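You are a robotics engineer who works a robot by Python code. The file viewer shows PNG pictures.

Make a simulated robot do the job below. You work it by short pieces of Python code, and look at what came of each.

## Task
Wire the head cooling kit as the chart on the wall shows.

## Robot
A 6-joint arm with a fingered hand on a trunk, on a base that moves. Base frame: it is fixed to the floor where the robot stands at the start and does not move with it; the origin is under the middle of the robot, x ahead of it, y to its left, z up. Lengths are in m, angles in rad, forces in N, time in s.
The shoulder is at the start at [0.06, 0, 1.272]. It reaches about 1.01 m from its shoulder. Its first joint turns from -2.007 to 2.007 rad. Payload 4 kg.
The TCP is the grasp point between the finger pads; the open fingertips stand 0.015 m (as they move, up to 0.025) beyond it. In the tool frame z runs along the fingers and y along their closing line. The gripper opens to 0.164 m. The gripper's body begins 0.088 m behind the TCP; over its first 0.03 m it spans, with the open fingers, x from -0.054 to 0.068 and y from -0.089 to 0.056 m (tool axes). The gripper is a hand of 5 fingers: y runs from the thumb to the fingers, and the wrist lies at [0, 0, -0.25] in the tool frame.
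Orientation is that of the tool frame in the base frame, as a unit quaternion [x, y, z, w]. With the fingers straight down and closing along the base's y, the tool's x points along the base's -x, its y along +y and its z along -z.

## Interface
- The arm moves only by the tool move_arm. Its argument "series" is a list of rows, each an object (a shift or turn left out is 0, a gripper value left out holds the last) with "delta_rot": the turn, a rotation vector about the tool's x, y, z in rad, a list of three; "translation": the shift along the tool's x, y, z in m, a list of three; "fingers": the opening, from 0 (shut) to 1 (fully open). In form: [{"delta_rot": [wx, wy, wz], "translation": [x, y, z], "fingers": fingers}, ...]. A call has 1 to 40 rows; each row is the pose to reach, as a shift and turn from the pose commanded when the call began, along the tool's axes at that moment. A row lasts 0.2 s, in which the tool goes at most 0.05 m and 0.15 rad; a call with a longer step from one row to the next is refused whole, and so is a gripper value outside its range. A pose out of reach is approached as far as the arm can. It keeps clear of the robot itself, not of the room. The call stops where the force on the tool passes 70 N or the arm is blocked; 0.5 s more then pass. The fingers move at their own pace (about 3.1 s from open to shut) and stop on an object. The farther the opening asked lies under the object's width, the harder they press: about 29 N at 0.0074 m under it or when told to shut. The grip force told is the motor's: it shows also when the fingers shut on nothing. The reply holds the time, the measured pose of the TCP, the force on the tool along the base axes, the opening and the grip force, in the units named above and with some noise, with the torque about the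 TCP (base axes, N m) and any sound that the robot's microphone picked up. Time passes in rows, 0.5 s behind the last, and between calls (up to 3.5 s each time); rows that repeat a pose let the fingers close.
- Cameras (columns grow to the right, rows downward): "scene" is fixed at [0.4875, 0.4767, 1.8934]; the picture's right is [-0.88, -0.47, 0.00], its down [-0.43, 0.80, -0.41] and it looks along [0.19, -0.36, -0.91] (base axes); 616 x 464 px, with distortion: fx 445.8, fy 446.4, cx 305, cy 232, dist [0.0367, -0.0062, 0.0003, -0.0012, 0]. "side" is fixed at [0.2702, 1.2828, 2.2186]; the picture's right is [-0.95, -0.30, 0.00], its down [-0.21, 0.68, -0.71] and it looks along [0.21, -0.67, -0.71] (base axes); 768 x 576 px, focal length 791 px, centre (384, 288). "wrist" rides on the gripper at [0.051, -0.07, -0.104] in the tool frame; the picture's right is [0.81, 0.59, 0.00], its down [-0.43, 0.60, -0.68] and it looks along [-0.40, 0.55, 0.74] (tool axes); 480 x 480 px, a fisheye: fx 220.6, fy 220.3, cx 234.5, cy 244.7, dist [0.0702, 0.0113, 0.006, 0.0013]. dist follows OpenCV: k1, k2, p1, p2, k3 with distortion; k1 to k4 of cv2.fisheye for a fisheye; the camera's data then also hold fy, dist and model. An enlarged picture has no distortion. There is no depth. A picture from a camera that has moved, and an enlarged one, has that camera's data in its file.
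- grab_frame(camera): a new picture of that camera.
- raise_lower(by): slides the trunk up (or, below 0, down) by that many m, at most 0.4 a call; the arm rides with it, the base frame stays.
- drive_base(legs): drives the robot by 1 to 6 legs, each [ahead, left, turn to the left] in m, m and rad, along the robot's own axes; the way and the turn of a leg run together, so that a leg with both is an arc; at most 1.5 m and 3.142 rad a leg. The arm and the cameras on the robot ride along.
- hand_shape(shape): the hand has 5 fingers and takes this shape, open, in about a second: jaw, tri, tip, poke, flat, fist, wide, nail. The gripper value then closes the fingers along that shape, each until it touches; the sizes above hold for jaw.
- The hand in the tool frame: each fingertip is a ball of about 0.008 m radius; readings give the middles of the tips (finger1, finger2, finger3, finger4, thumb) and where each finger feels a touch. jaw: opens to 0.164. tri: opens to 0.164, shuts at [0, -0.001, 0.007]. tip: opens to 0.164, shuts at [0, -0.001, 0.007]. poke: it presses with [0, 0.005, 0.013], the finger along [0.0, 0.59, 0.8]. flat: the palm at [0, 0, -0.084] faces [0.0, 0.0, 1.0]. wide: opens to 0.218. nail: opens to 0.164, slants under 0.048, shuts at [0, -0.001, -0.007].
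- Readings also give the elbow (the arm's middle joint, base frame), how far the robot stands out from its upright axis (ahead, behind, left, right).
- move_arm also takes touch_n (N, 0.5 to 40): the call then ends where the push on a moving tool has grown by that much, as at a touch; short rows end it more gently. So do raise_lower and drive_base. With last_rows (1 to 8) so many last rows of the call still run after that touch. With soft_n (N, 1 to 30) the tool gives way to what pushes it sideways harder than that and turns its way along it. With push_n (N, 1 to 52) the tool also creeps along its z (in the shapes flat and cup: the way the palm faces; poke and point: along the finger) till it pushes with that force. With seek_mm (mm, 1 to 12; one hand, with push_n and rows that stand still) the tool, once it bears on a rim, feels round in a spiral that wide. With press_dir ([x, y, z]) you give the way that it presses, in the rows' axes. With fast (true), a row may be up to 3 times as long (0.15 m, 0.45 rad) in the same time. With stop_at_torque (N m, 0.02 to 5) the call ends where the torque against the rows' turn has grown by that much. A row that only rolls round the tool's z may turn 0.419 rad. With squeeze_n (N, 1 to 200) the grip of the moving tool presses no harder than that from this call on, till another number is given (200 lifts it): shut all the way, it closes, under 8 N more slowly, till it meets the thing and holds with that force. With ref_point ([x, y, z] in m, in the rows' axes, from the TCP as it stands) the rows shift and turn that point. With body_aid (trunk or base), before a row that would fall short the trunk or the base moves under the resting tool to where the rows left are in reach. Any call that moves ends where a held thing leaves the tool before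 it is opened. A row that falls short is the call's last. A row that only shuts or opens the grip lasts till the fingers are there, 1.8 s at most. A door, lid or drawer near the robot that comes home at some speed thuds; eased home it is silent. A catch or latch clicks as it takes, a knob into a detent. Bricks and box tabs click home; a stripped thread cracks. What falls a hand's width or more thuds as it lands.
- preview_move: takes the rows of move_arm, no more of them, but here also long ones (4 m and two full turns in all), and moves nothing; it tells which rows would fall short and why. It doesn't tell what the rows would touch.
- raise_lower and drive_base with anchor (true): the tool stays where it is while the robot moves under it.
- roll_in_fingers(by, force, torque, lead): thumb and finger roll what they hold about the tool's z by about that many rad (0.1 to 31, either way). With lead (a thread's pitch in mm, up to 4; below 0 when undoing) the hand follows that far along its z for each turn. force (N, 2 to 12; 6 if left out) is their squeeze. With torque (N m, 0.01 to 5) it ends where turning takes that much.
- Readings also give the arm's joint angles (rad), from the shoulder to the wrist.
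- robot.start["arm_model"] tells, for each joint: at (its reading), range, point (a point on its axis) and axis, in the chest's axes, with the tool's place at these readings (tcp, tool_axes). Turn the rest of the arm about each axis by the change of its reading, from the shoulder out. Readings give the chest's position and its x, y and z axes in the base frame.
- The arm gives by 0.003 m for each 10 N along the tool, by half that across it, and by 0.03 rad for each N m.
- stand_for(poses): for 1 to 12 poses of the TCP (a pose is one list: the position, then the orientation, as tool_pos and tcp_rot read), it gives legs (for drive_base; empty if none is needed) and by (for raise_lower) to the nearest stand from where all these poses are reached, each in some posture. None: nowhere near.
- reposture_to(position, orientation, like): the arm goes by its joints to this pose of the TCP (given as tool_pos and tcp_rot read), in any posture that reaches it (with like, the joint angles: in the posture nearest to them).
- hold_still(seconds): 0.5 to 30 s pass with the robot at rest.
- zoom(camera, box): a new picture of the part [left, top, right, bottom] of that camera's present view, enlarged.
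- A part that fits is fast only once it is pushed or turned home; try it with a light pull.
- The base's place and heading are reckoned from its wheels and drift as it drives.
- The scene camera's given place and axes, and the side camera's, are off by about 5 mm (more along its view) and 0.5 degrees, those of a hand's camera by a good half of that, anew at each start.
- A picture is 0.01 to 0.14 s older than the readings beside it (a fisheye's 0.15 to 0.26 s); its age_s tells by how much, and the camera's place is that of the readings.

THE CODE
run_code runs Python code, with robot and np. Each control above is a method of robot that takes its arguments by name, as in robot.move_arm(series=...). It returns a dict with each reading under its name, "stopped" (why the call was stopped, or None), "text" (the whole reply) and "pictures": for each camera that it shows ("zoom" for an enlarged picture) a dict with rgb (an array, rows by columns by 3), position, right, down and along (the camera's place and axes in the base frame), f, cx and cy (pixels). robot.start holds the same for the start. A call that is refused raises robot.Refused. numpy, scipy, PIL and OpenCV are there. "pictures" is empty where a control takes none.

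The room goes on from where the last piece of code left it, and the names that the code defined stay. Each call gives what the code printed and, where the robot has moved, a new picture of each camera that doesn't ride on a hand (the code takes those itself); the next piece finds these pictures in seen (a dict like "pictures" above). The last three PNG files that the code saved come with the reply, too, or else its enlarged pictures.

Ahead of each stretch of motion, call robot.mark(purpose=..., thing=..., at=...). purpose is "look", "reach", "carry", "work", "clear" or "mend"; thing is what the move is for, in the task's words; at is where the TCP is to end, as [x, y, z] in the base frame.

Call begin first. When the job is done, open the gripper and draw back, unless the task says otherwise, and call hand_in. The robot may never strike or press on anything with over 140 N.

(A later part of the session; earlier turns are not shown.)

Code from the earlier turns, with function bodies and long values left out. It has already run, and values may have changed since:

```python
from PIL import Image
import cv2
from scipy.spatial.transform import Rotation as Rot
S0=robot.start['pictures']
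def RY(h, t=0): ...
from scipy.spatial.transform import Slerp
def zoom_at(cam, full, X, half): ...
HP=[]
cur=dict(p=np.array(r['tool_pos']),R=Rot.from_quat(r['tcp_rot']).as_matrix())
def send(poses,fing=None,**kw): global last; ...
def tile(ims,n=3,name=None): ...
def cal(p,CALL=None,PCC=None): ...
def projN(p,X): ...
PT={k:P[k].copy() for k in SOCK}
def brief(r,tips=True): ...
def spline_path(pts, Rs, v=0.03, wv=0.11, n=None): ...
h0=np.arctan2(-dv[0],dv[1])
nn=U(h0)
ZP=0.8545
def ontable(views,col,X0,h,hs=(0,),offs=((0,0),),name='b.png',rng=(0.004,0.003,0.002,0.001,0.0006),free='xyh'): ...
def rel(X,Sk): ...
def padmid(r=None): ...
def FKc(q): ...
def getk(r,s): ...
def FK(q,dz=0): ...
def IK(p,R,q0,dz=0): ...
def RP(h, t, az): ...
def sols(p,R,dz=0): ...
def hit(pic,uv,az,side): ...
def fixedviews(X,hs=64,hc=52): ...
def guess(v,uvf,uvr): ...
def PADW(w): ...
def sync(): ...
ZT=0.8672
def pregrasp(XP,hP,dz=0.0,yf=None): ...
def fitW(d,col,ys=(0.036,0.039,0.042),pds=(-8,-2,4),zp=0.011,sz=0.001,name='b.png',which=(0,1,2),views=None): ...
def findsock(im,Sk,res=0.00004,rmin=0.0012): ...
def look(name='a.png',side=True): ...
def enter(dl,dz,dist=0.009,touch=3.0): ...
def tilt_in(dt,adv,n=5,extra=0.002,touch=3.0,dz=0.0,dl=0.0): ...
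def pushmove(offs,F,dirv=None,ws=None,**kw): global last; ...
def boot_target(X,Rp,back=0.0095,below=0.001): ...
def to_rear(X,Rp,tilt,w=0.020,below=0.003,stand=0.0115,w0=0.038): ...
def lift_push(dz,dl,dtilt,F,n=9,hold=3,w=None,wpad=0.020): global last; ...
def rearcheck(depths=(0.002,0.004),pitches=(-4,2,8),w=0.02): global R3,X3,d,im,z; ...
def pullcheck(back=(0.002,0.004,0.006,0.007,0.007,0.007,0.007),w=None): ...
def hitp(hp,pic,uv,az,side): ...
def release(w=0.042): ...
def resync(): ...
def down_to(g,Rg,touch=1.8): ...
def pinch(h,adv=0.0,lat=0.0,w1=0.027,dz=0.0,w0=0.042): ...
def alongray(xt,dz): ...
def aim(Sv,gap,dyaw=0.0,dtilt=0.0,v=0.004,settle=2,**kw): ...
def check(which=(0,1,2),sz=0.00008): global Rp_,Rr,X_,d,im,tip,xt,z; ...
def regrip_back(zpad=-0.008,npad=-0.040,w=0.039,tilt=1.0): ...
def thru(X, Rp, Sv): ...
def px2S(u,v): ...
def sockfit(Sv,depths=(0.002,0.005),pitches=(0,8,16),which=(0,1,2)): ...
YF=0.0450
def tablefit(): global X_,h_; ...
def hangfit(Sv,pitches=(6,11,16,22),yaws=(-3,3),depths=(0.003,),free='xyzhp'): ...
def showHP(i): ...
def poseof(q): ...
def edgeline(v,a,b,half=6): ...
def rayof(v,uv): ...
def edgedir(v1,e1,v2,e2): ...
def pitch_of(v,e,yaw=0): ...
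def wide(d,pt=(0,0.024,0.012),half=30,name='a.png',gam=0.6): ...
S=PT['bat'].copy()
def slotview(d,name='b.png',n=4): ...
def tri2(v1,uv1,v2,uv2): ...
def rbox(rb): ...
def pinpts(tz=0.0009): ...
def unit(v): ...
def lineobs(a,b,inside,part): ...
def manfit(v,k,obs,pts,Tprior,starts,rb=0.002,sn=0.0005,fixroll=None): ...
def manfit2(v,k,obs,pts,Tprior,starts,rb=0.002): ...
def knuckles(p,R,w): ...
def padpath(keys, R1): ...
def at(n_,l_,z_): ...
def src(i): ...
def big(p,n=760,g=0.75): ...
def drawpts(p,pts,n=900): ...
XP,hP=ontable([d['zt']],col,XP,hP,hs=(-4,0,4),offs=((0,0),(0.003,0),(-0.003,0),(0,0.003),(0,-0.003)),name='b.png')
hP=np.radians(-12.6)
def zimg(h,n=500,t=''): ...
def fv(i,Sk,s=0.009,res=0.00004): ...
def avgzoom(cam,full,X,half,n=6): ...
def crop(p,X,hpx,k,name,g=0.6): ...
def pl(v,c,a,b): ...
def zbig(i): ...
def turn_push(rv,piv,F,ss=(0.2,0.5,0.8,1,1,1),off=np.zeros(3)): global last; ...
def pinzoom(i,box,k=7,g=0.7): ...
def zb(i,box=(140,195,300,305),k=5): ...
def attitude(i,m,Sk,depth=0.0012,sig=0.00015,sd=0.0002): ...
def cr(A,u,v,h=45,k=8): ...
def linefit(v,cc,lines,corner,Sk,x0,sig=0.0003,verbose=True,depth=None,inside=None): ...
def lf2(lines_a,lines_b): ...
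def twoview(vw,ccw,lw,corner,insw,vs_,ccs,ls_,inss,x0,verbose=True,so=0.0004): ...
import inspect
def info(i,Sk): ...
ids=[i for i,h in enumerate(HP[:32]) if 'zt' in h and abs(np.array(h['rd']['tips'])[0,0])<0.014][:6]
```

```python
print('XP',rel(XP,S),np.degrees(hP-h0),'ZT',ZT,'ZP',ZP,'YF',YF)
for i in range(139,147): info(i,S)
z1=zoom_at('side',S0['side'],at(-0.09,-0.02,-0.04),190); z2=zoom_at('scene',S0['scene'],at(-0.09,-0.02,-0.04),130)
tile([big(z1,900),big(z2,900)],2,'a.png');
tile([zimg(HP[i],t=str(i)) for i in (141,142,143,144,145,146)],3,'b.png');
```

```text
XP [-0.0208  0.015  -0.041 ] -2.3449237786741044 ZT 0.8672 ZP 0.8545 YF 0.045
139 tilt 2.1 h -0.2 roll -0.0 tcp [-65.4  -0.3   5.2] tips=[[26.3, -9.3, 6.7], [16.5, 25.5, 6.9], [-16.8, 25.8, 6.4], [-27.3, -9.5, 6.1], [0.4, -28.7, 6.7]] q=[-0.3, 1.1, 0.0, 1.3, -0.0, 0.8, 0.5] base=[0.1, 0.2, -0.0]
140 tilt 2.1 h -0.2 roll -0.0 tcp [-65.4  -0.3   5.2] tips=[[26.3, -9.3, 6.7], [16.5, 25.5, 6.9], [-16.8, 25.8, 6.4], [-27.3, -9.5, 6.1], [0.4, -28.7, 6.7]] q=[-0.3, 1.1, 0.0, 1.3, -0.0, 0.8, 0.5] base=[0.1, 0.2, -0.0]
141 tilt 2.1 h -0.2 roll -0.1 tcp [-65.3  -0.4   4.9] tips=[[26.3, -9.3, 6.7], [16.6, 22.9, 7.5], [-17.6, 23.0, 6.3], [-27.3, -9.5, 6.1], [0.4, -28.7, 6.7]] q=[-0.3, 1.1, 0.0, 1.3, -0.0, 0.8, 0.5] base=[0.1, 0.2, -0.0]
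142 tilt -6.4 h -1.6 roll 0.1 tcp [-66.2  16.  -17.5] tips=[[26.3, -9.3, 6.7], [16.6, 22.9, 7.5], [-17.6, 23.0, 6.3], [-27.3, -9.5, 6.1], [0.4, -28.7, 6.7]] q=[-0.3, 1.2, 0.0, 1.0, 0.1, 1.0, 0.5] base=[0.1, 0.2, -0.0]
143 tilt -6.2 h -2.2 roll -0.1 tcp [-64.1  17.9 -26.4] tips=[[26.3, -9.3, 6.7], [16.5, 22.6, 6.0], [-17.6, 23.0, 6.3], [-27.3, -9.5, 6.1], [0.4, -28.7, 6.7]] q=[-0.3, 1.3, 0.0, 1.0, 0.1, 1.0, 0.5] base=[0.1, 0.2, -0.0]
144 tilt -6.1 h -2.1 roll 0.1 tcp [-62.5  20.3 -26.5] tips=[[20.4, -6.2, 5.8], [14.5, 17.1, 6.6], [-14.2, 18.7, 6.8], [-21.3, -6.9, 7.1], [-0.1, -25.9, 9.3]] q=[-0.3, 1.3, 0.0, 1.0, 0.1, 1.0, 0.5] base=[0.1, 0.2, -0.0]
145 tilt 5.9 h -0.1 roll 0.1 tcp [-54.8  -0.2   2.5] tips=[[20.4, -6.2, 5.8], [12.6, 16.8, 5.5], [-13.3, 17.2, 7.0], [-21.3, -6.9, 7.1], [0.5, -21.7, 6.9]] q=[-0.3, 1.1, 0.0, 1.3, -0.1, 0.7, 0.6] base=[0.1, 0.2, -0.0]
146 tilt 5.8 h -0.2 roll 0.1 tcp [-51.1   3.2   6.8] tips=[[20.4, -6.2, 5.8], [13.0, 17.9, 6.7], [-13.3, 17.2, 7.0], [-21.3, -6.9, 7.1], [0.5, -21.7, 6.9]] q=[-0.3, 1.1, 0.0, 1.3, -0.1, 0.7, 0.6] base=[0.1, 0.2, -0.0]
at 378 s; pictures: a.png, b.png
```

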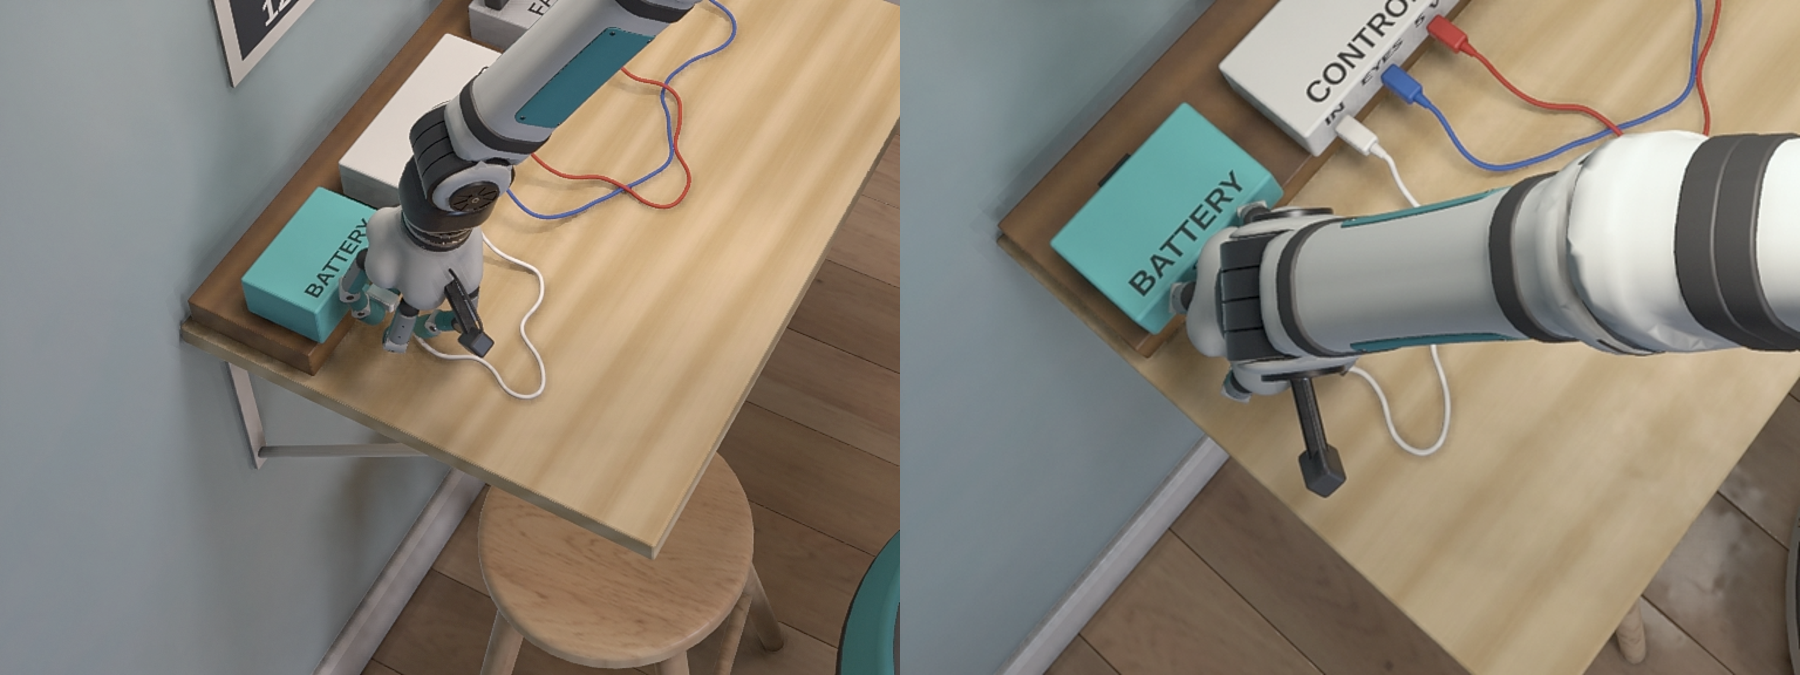

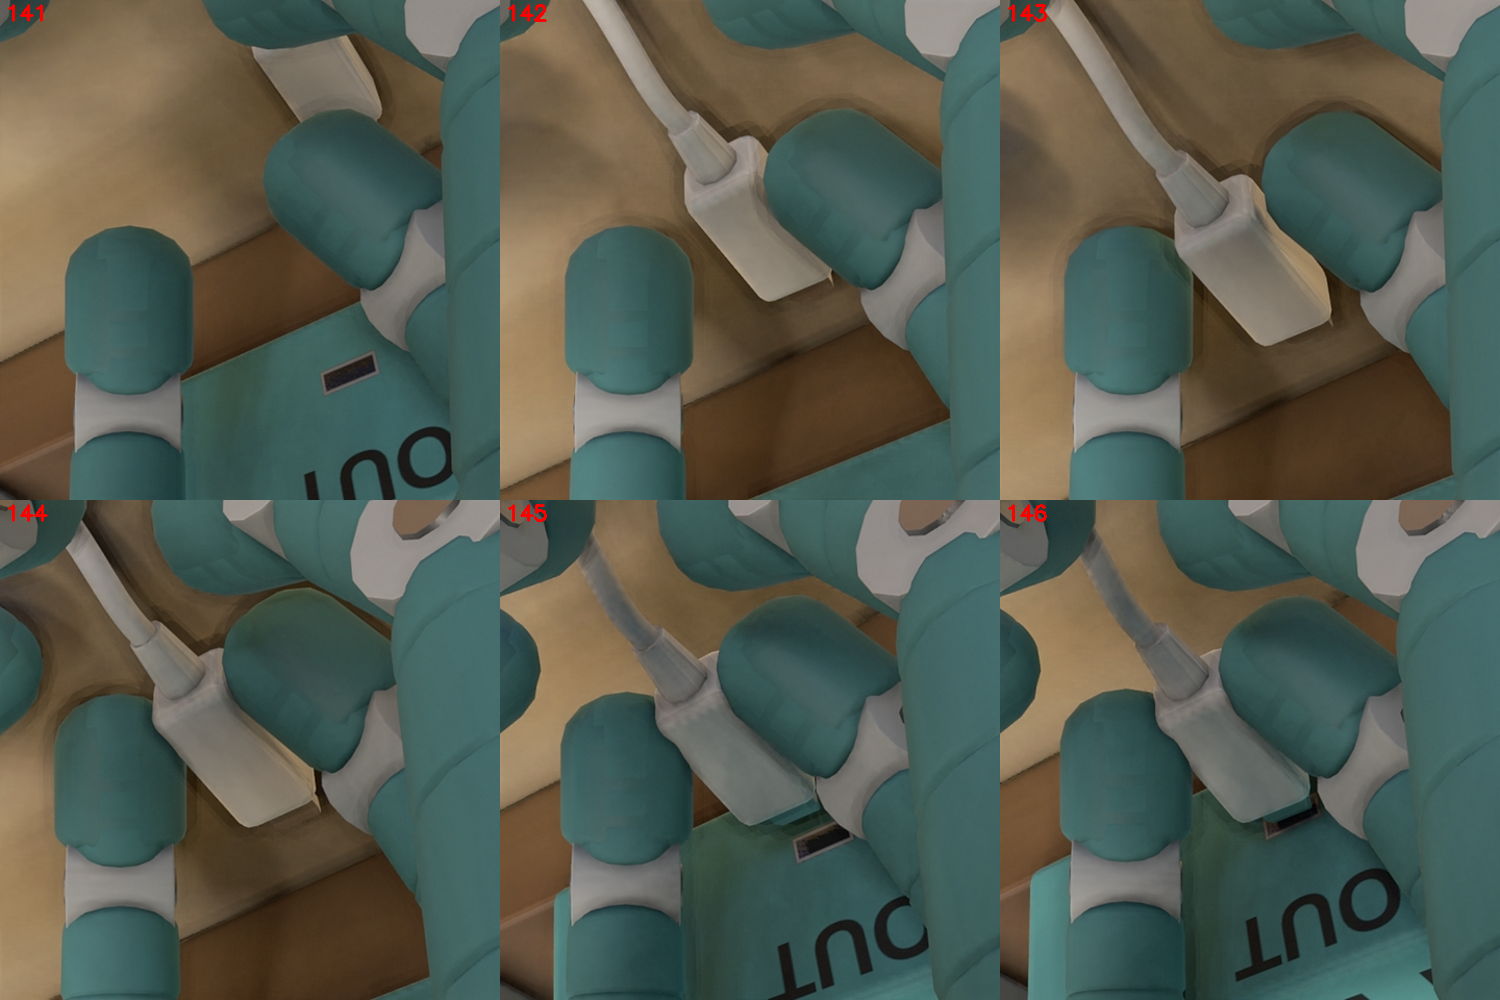

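```python
def grid(ims,n,name):
    while len(ims)%n: ims.append(np.zeros_like(ims[0]))
    Image.fromarray(np.vstack([np.hstack(ims[k:k+n]) for k in range(0,len(ims),n)])).save(name)
grid([fv(i,S) for i in (145,146,147,148,149,150,155,156,158,159,160,161)],3,'a.png')
grid([fv(i,PT['IN']) for i in (101,102,103,104,105,106,107,108,109)],3,'b.png')
grid([fv(i,S) for i in (119,120,121,122,123,124,133,134,135,136,137,138)],3,'c.png')
```

```text
at 378 s; pictures: a.png, b.png, c.png
```

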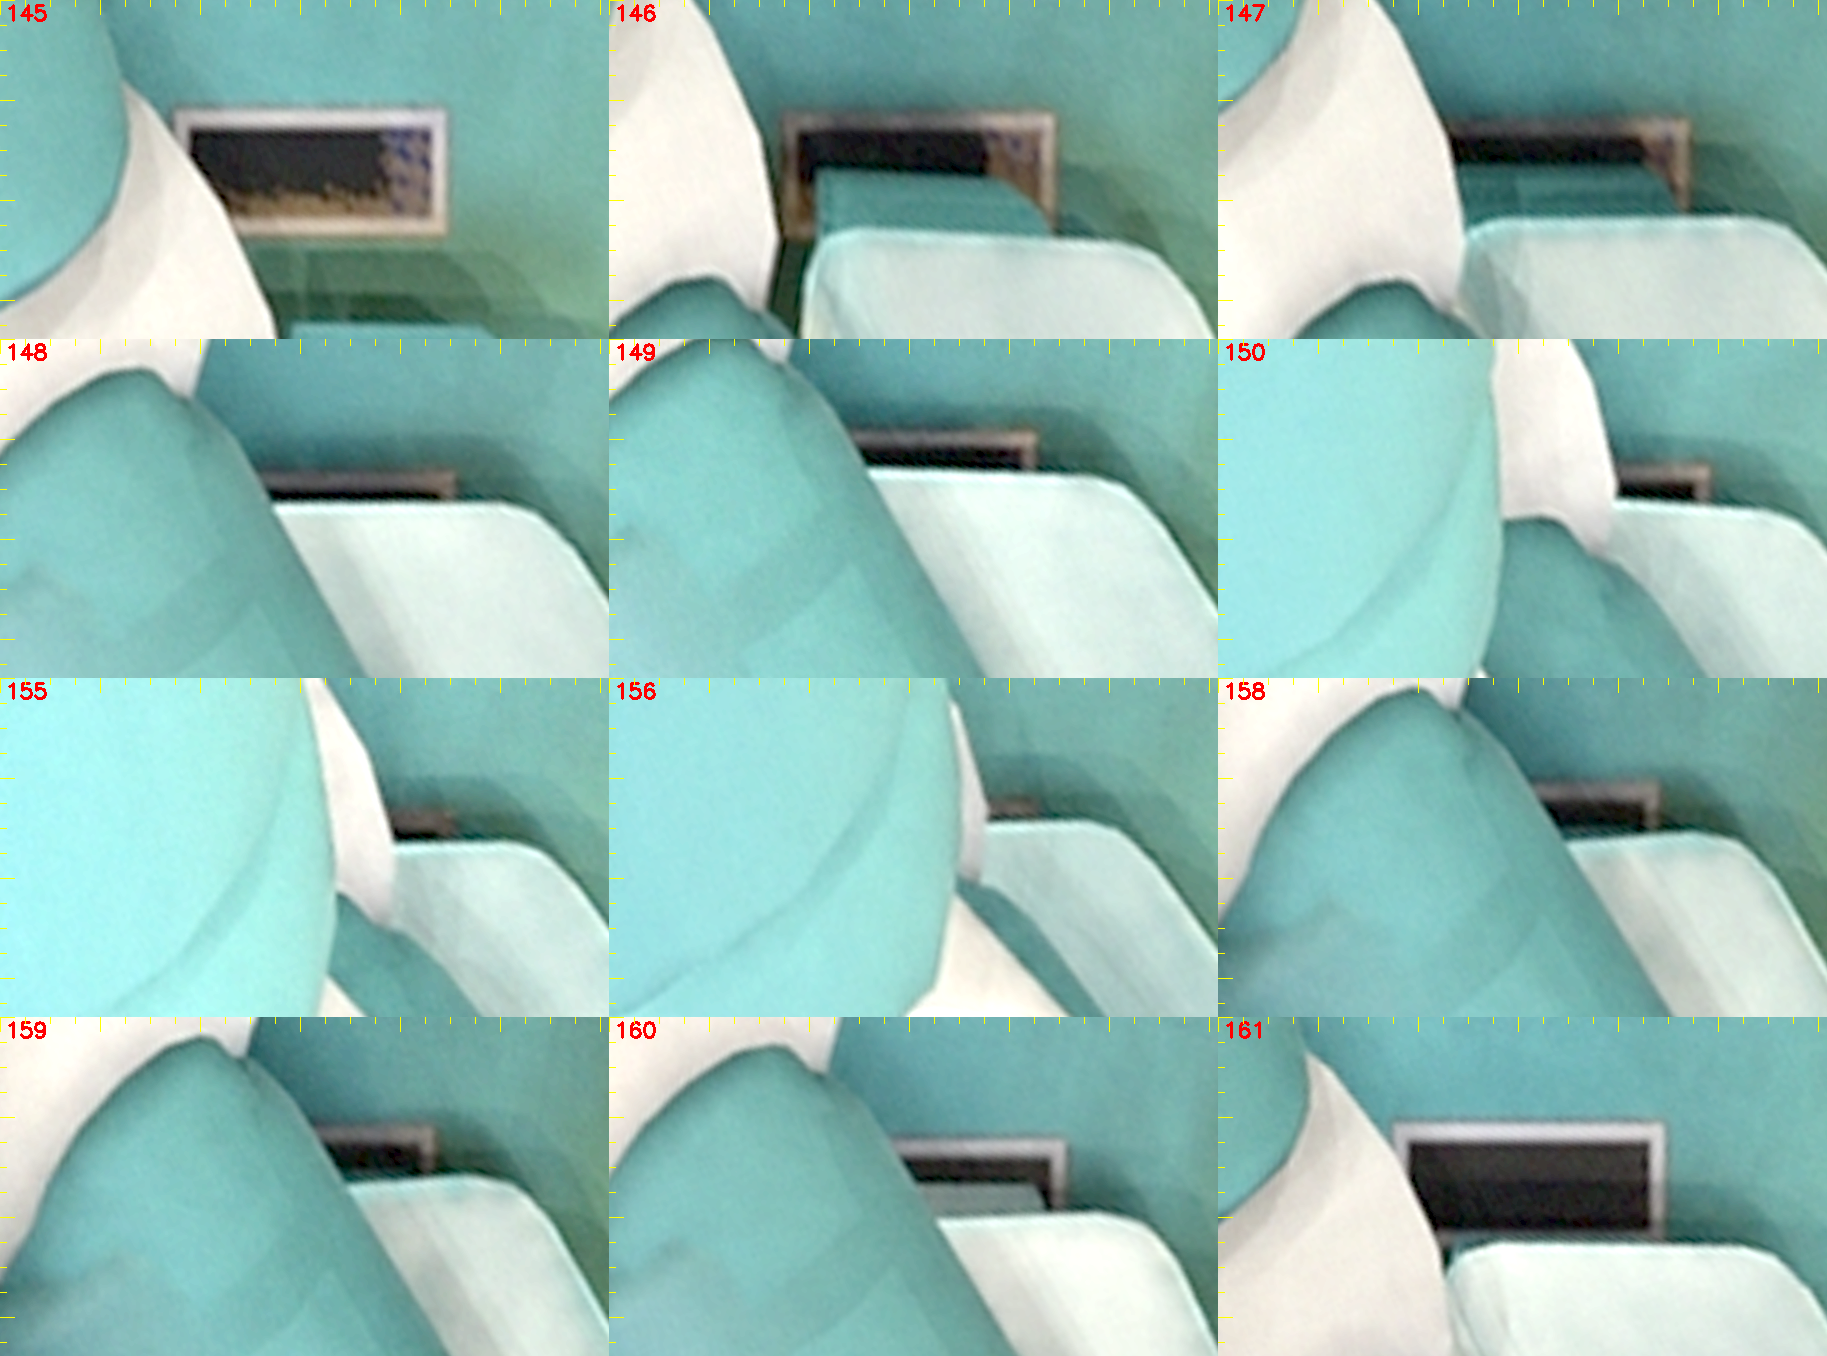

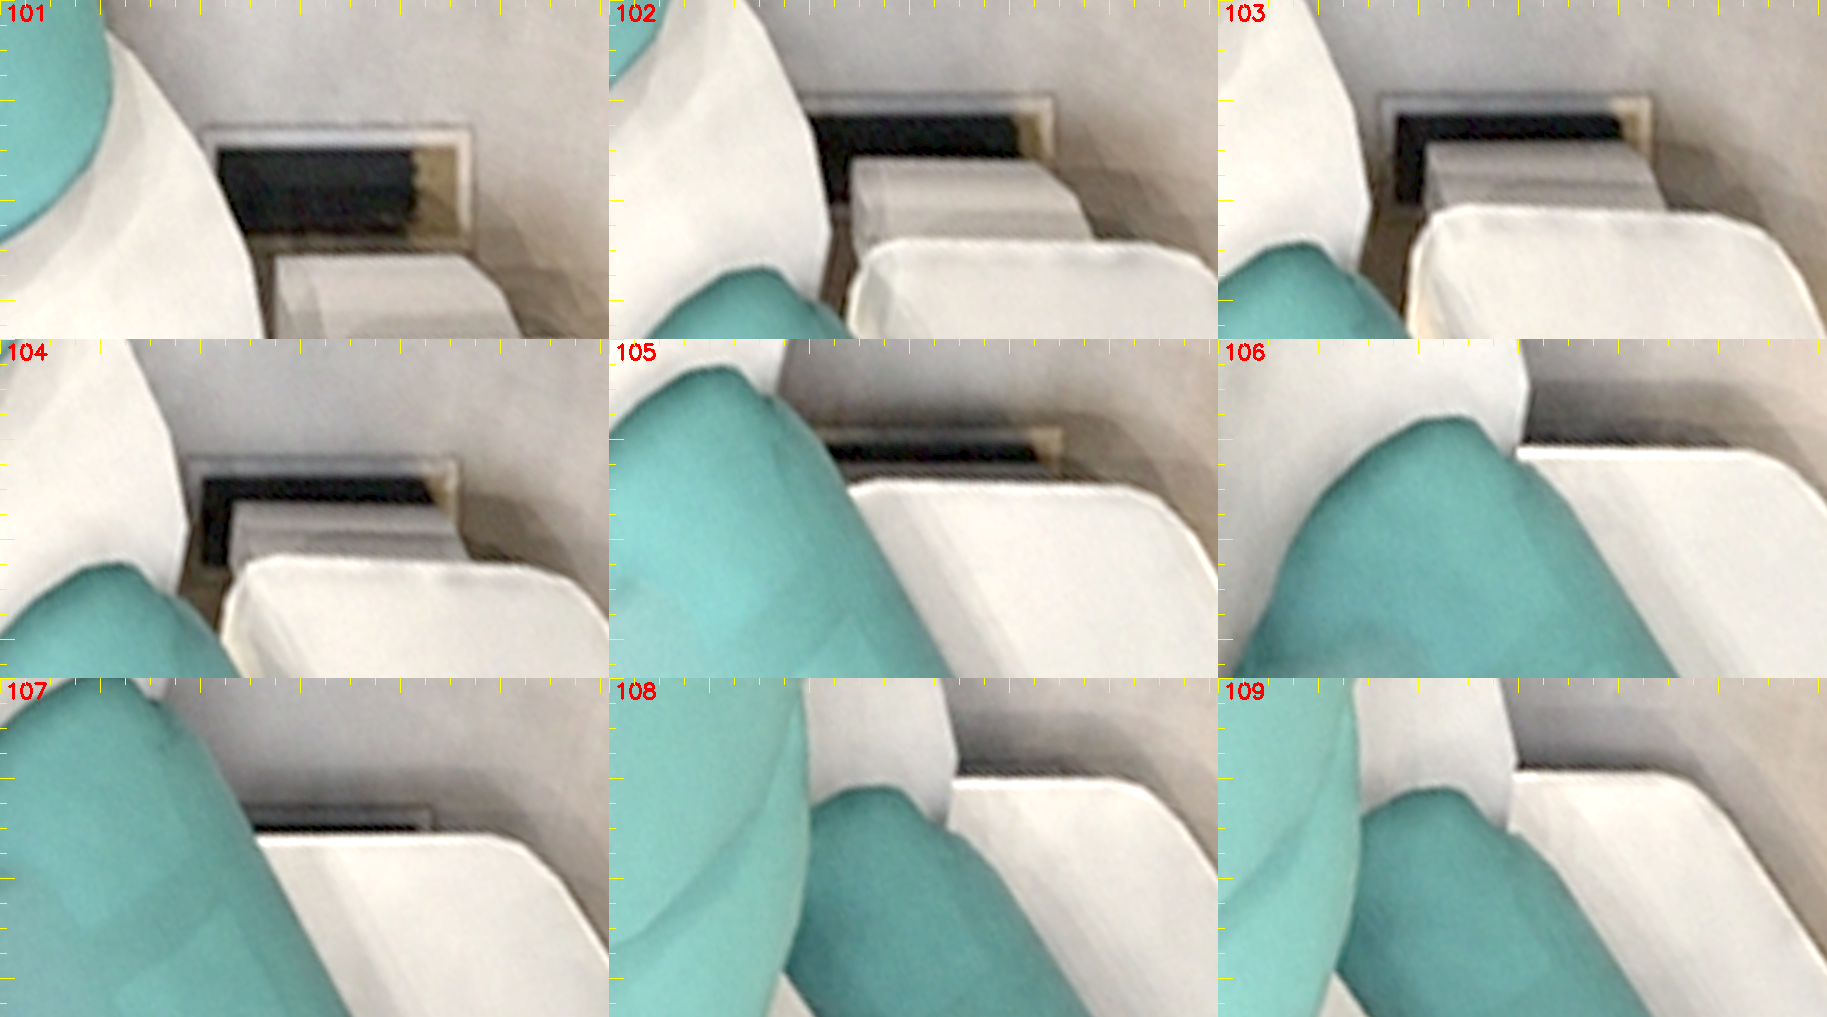

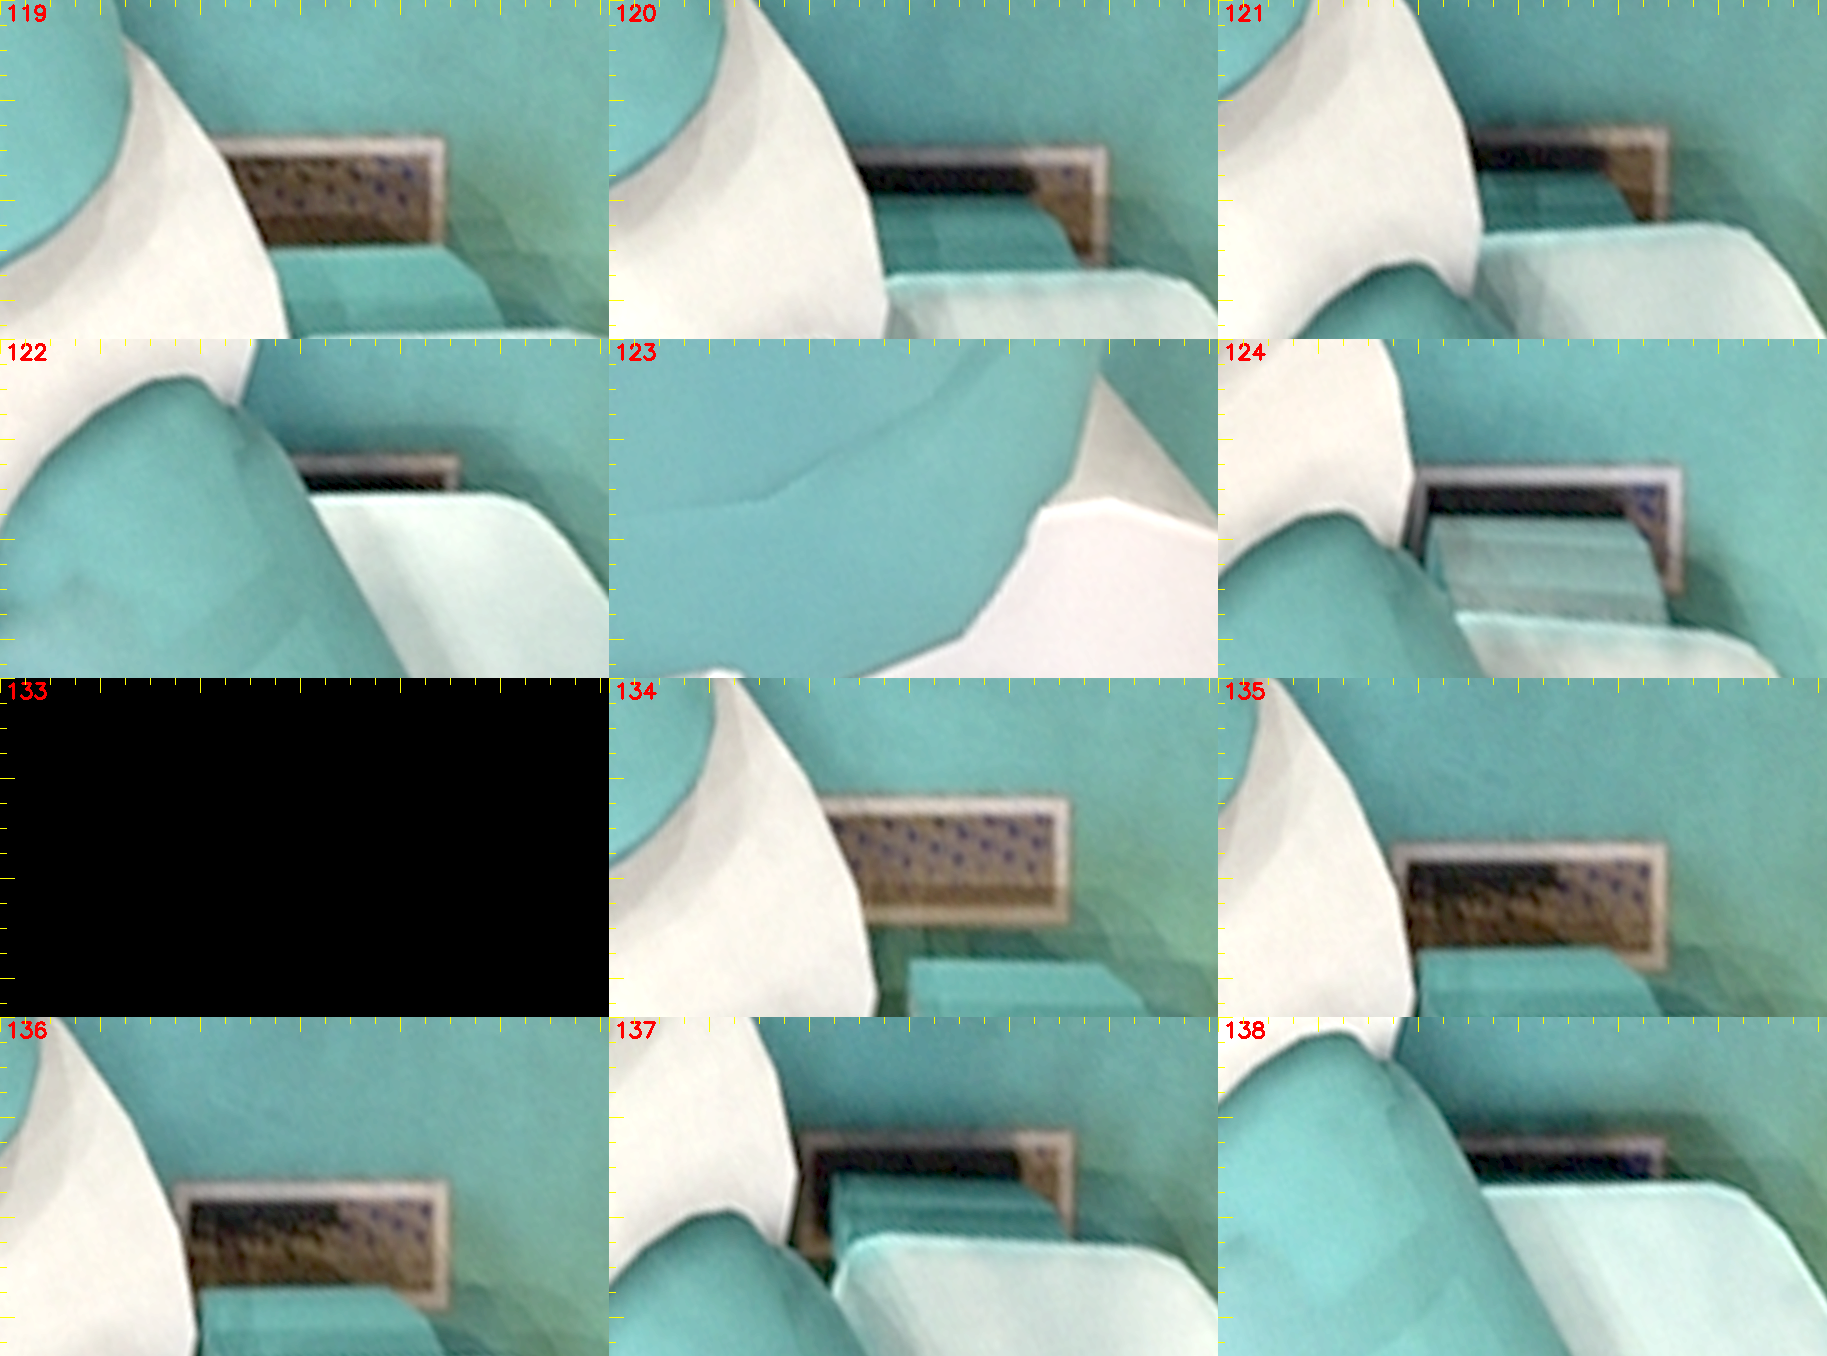

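```python
def sv_(i,Sk,half=70,k=4):
    v=HP[i]['zs']; uv=projN(cal(v),Sk-nn*0.014); u0,v0=int(uv[0])-half,int(uv[1])-half
    A=v['rgb'][max(0,v0):v0+2*half,max(0,u0):u0+2*half].astype(np.float32); A=(255*np.clip(A/np.percentile(A,99.7),0,1)**0.75).astype(np.uint8)
    A=np.ascontiguousarray(cv2.resize(A,(2*half*k,2*half*k),interpolation=cv2.INTER_CUBIC)); cv2.putText(A,str(i),(5,20),0,0.7,(255,0,0),2); return A
grid([sv_(i,S,half=110,k=2) for i in (146,147,148,149,150,152,154,155,156,157,158,160)],4,'a.png')
grid([sv_(i,PT['IN'],half=110,k=2) for i in (103,104,105,106,107,108,109,111)],4,'b.png')
grid([fv(i,S) for i in (150,151,152,153,154,155)],3,'c.png')
```

```text
at 378 s; pictures: a.png, b.png, c.png
```

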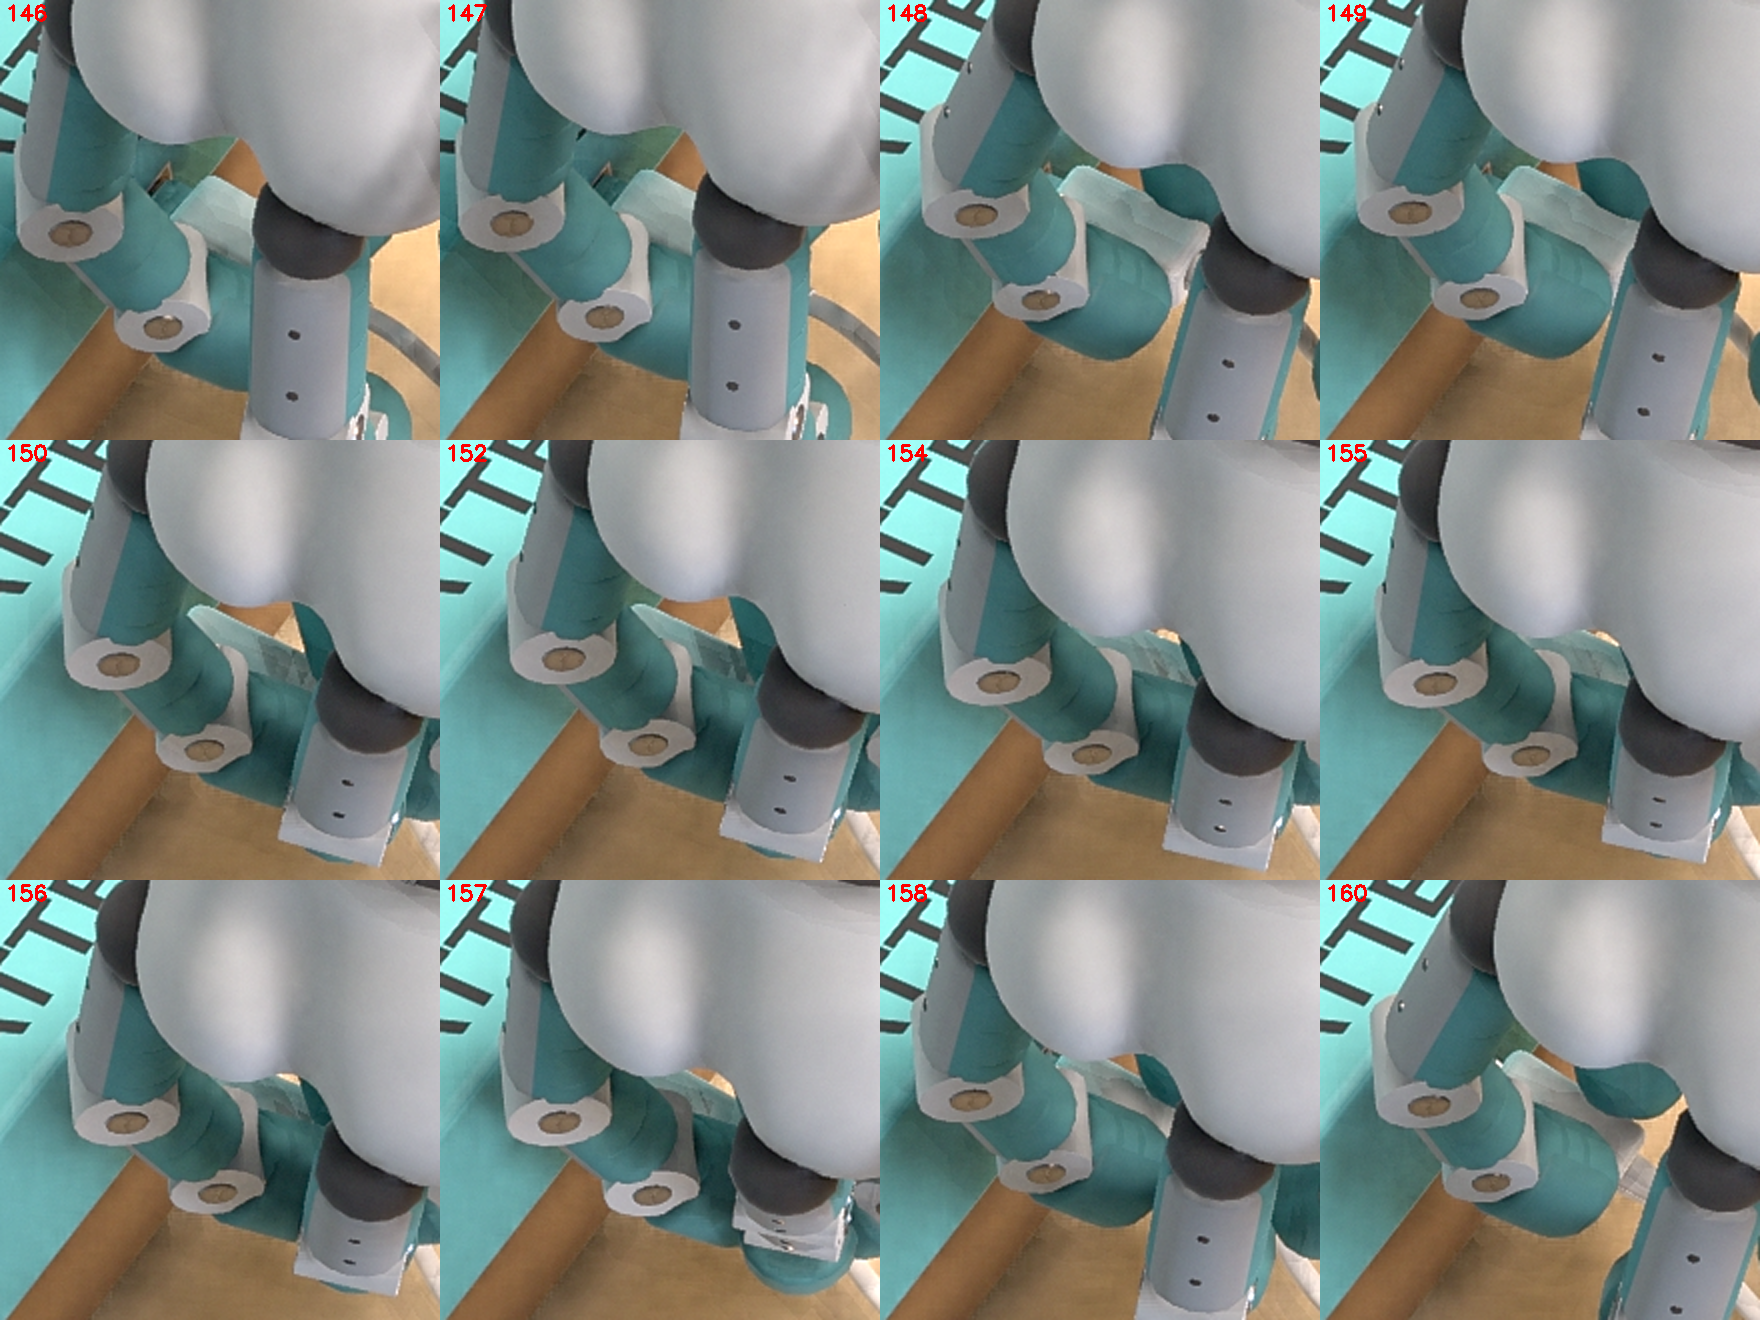

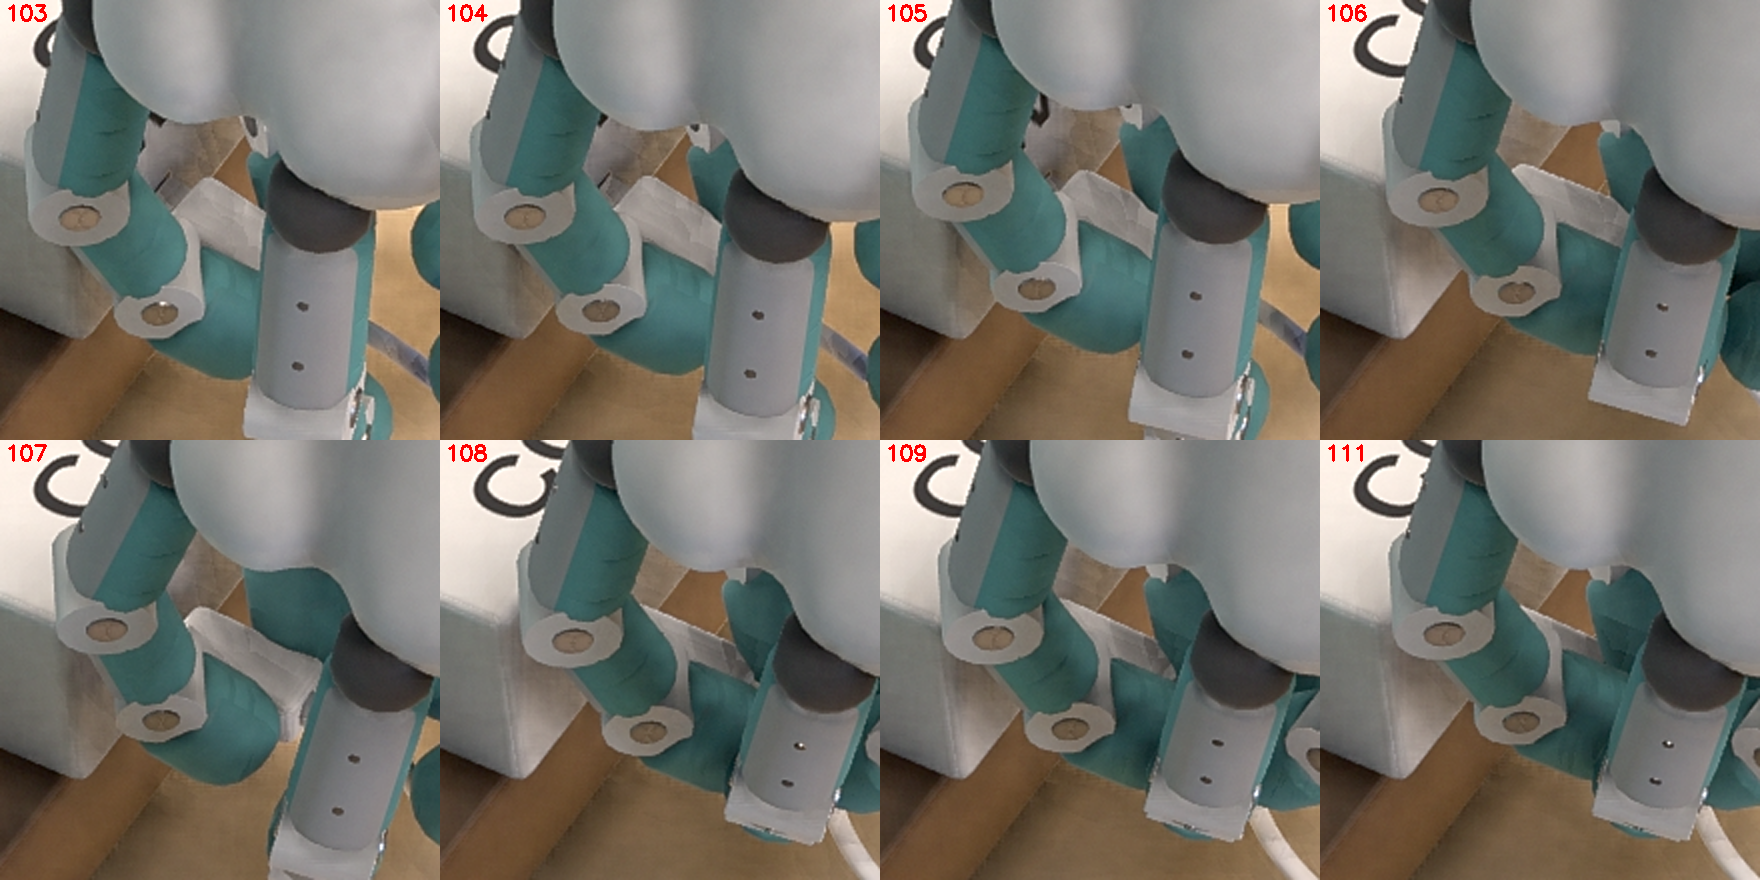

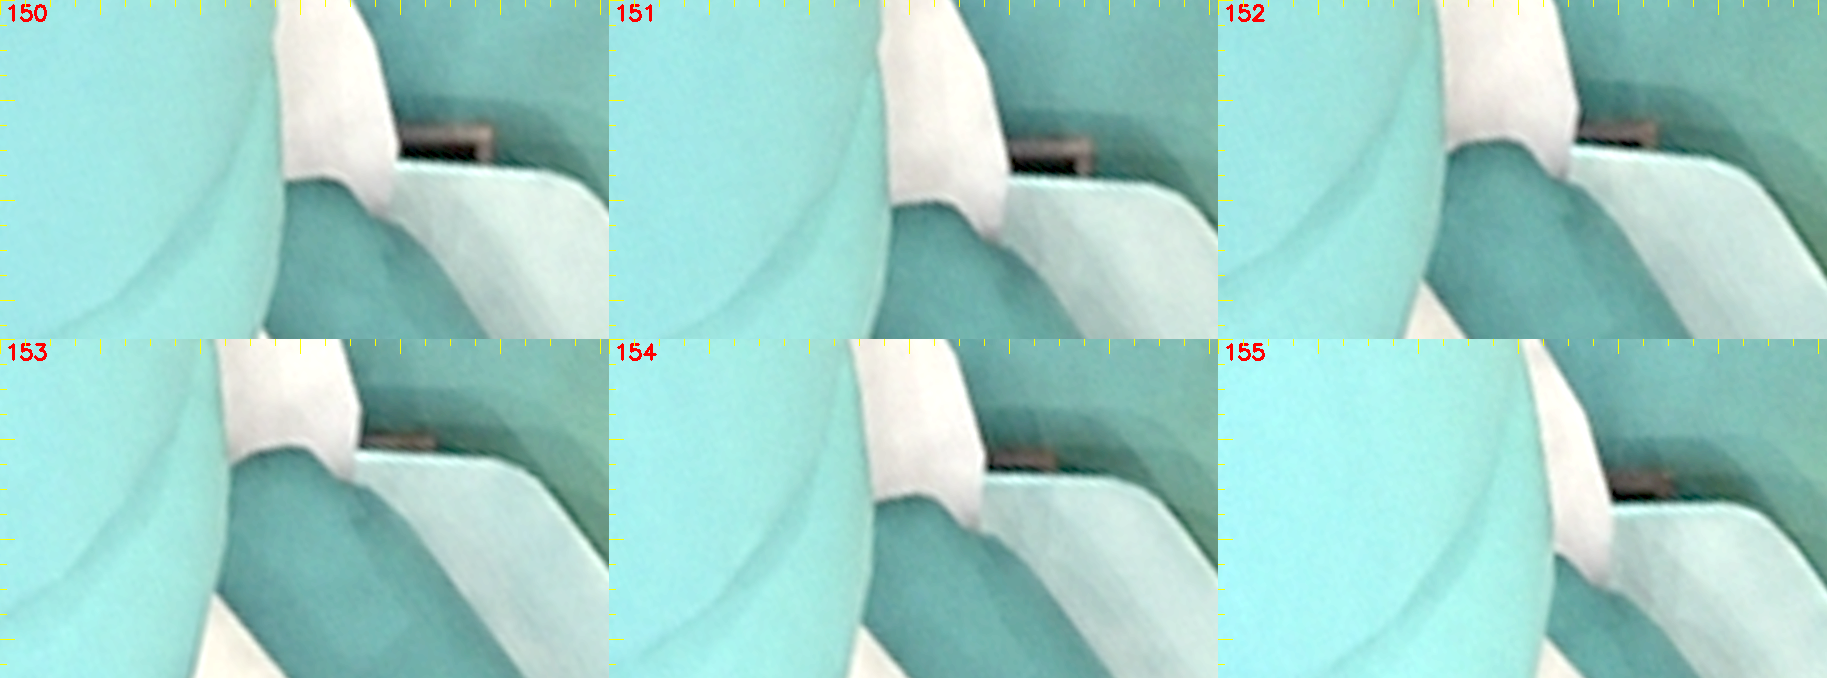

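```python
resync()
Rt=RY(h0+np.radians(2.3),np.radians(-6)); tgt=at(-0.066,0.004,-0.0235)
p0=cur['p'].copy(); R0=cur['R'].copy(); sl=Slerp([0,1],Rot.from_matrix(np.array([R0,Rt])))
ps=spline_path([at(-0.054,0.0,-0.009),at(-0.063,0.002,-0.014),tgt],[sl(0.25).as_matrix(),sl(0.75).as_matrix(),Rt],v=0.005,wv=0.06)
print(len(ps),[float(knuckles(p_,R_,0.027)) for p_,R_ in ps])
print([float(np.round(rel(p_+R_@np.array([0,-0.022,0.007]),S)[2]*1000,1)) for p_,R_ in ps])
robot.mark(purpose='mend',thing='white plug (set it on the table to grip it nearer its rear)',at=[float(v) for v in tgt])
r=send(ps); brief(r)
d=look('a.png'); print(rel(padmid(),S))
```

```text
8 [4.1, 6.3, 7.6, 8.1, 8.0, 7.8, 7.6, 7.3]
[-21.1, -20.6, -20.2, -20.1, -20.6, -22.5, -25.8, -28.2]
t 379.0 stop stopped in row 2: the held thing left the tool; the commanded pose is now the measured one p [0.77, 0.4052, 0.8873] h -7.8 tilt 18.14 roll 0.48 F [-0.4, 0.2, -0.3] T [-0.05, 0.0, 0.04] w 0.0273 ff 0.1
  tips [[0.02, -0.0072, 0.0064], [0.0131, 0.0177, 0.0077], [-0.0125, 0.0171, 0.0065], [-0.0203, -0.0071, 0.0063], [0.0005, -0.0219, 0.0061]]
   touch: [-, [0.0075, 0.0166, 0.0069], [-0.0071, 0.0179, 0.0072], -, -]
   stopped in row 2: the held thing left the tool; the commanded pose is now the measured one
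[-0.0257  0.0006 -0.0095]
at 379 s; pictures: scene, side, a.png
```

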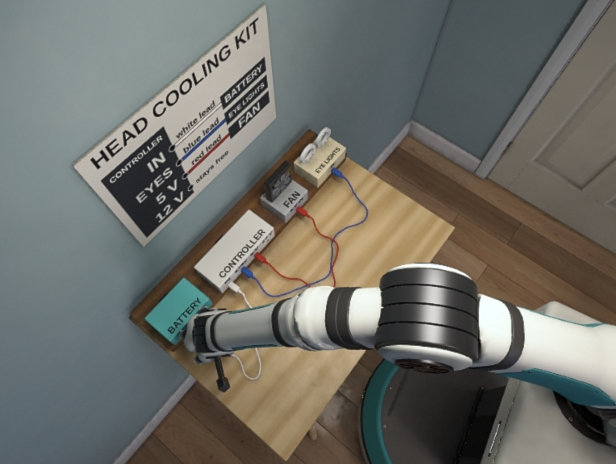

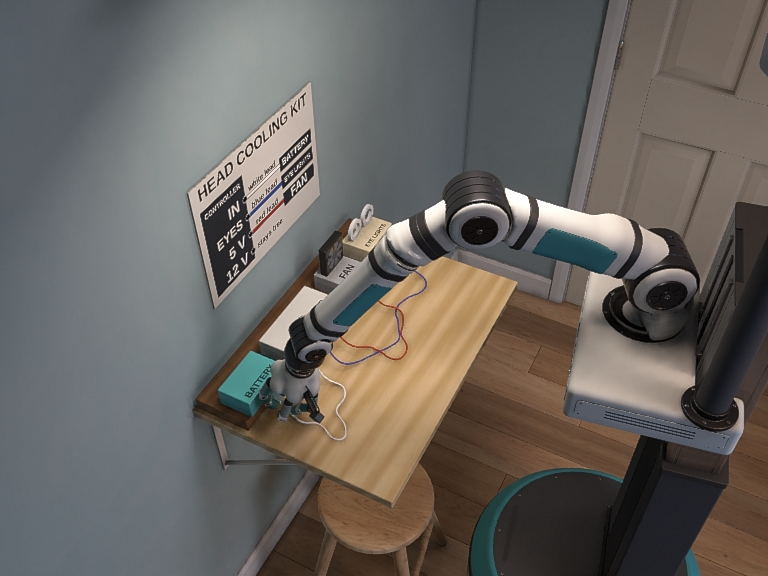

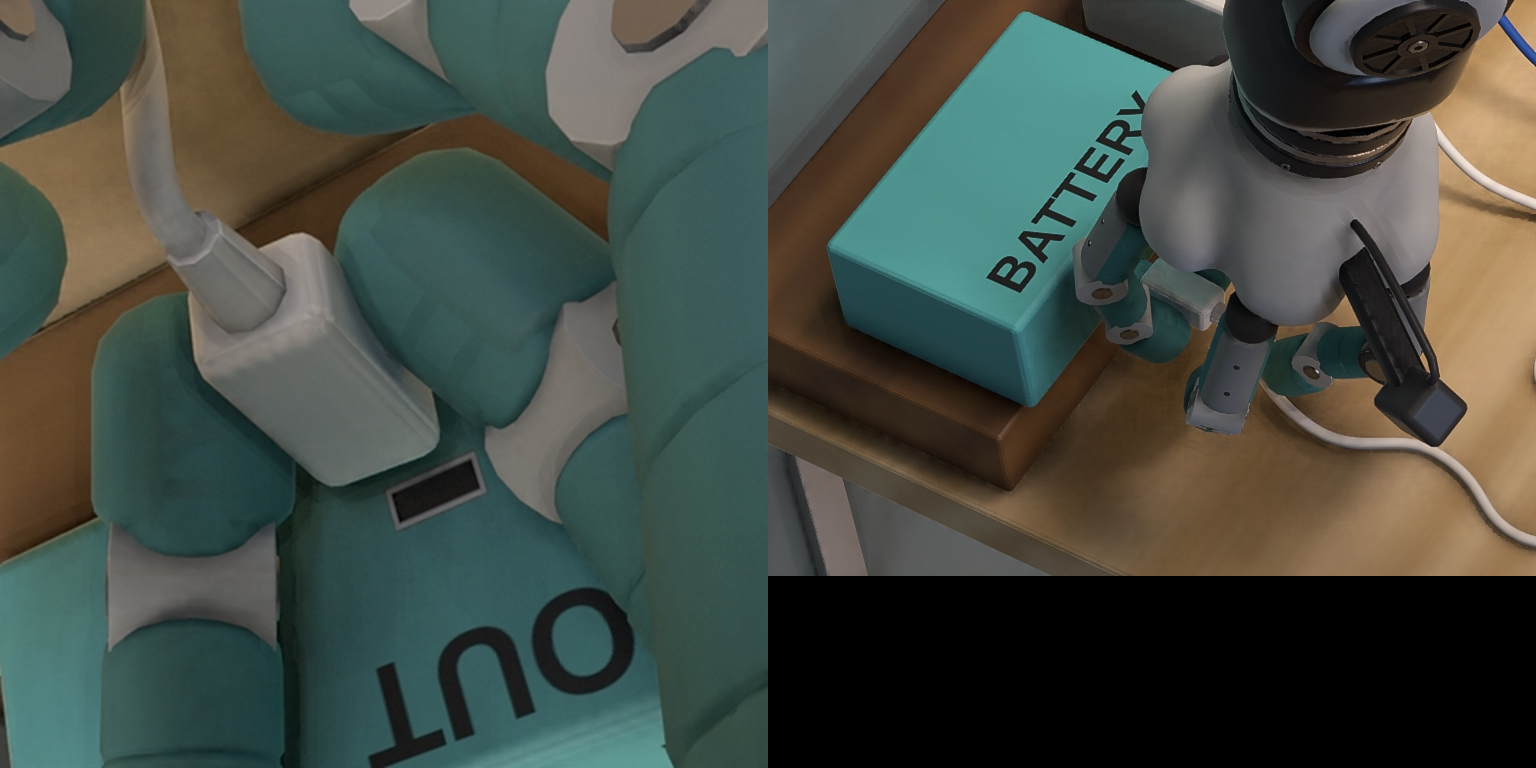

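```python
resync()
p0=cur['p'].copy(); R0=cur['R'].copy(); sl=Slerp([0,1],Rot.from_matrix(np.array([R0,Rt])))
ps=spline_path([at(-0.054,0.001,-0.009),at(-0.063,0.002,-0.014),tgt],[sl(0.25).as_matrix(),sl(0.75).as_matrix(),Rt],v=0.005,wv=0.06)
robot.mark(purpose='mend',thing='white plug (set it on the table to grip it nearer its rear)',at=[float(v) for v in tgt])
r=send(ps); brief(r)
d=look('a.png'); print(rel(padmid(),S))
```

```text
t 381.1 stop None p [0.7502, 0.414, 0.8729] h -7.71 tilt -6.18 roll 0.07 F [1.1, -0.3, 0.1] T [0.0, -0.02, -0.01] w 0.0266 ff 0.0
  tips [[0.02, -0.0072, 0.0064], [0.0125, 0.0169, 0.0067], [-0.0125, 0.0171, 0.0065], [-0.0203, -0.0071, 0.0063], [0.0006, -0.0223, 0.0073]]
   touch: [-, [0.0068, 0.0168, 0.0067], [-0.0071, 0.0173, 0.0061], -, -]
[-0.0493  0.0053 -0.031 ]
at 381 s; pictures: scene, side, a.png
```

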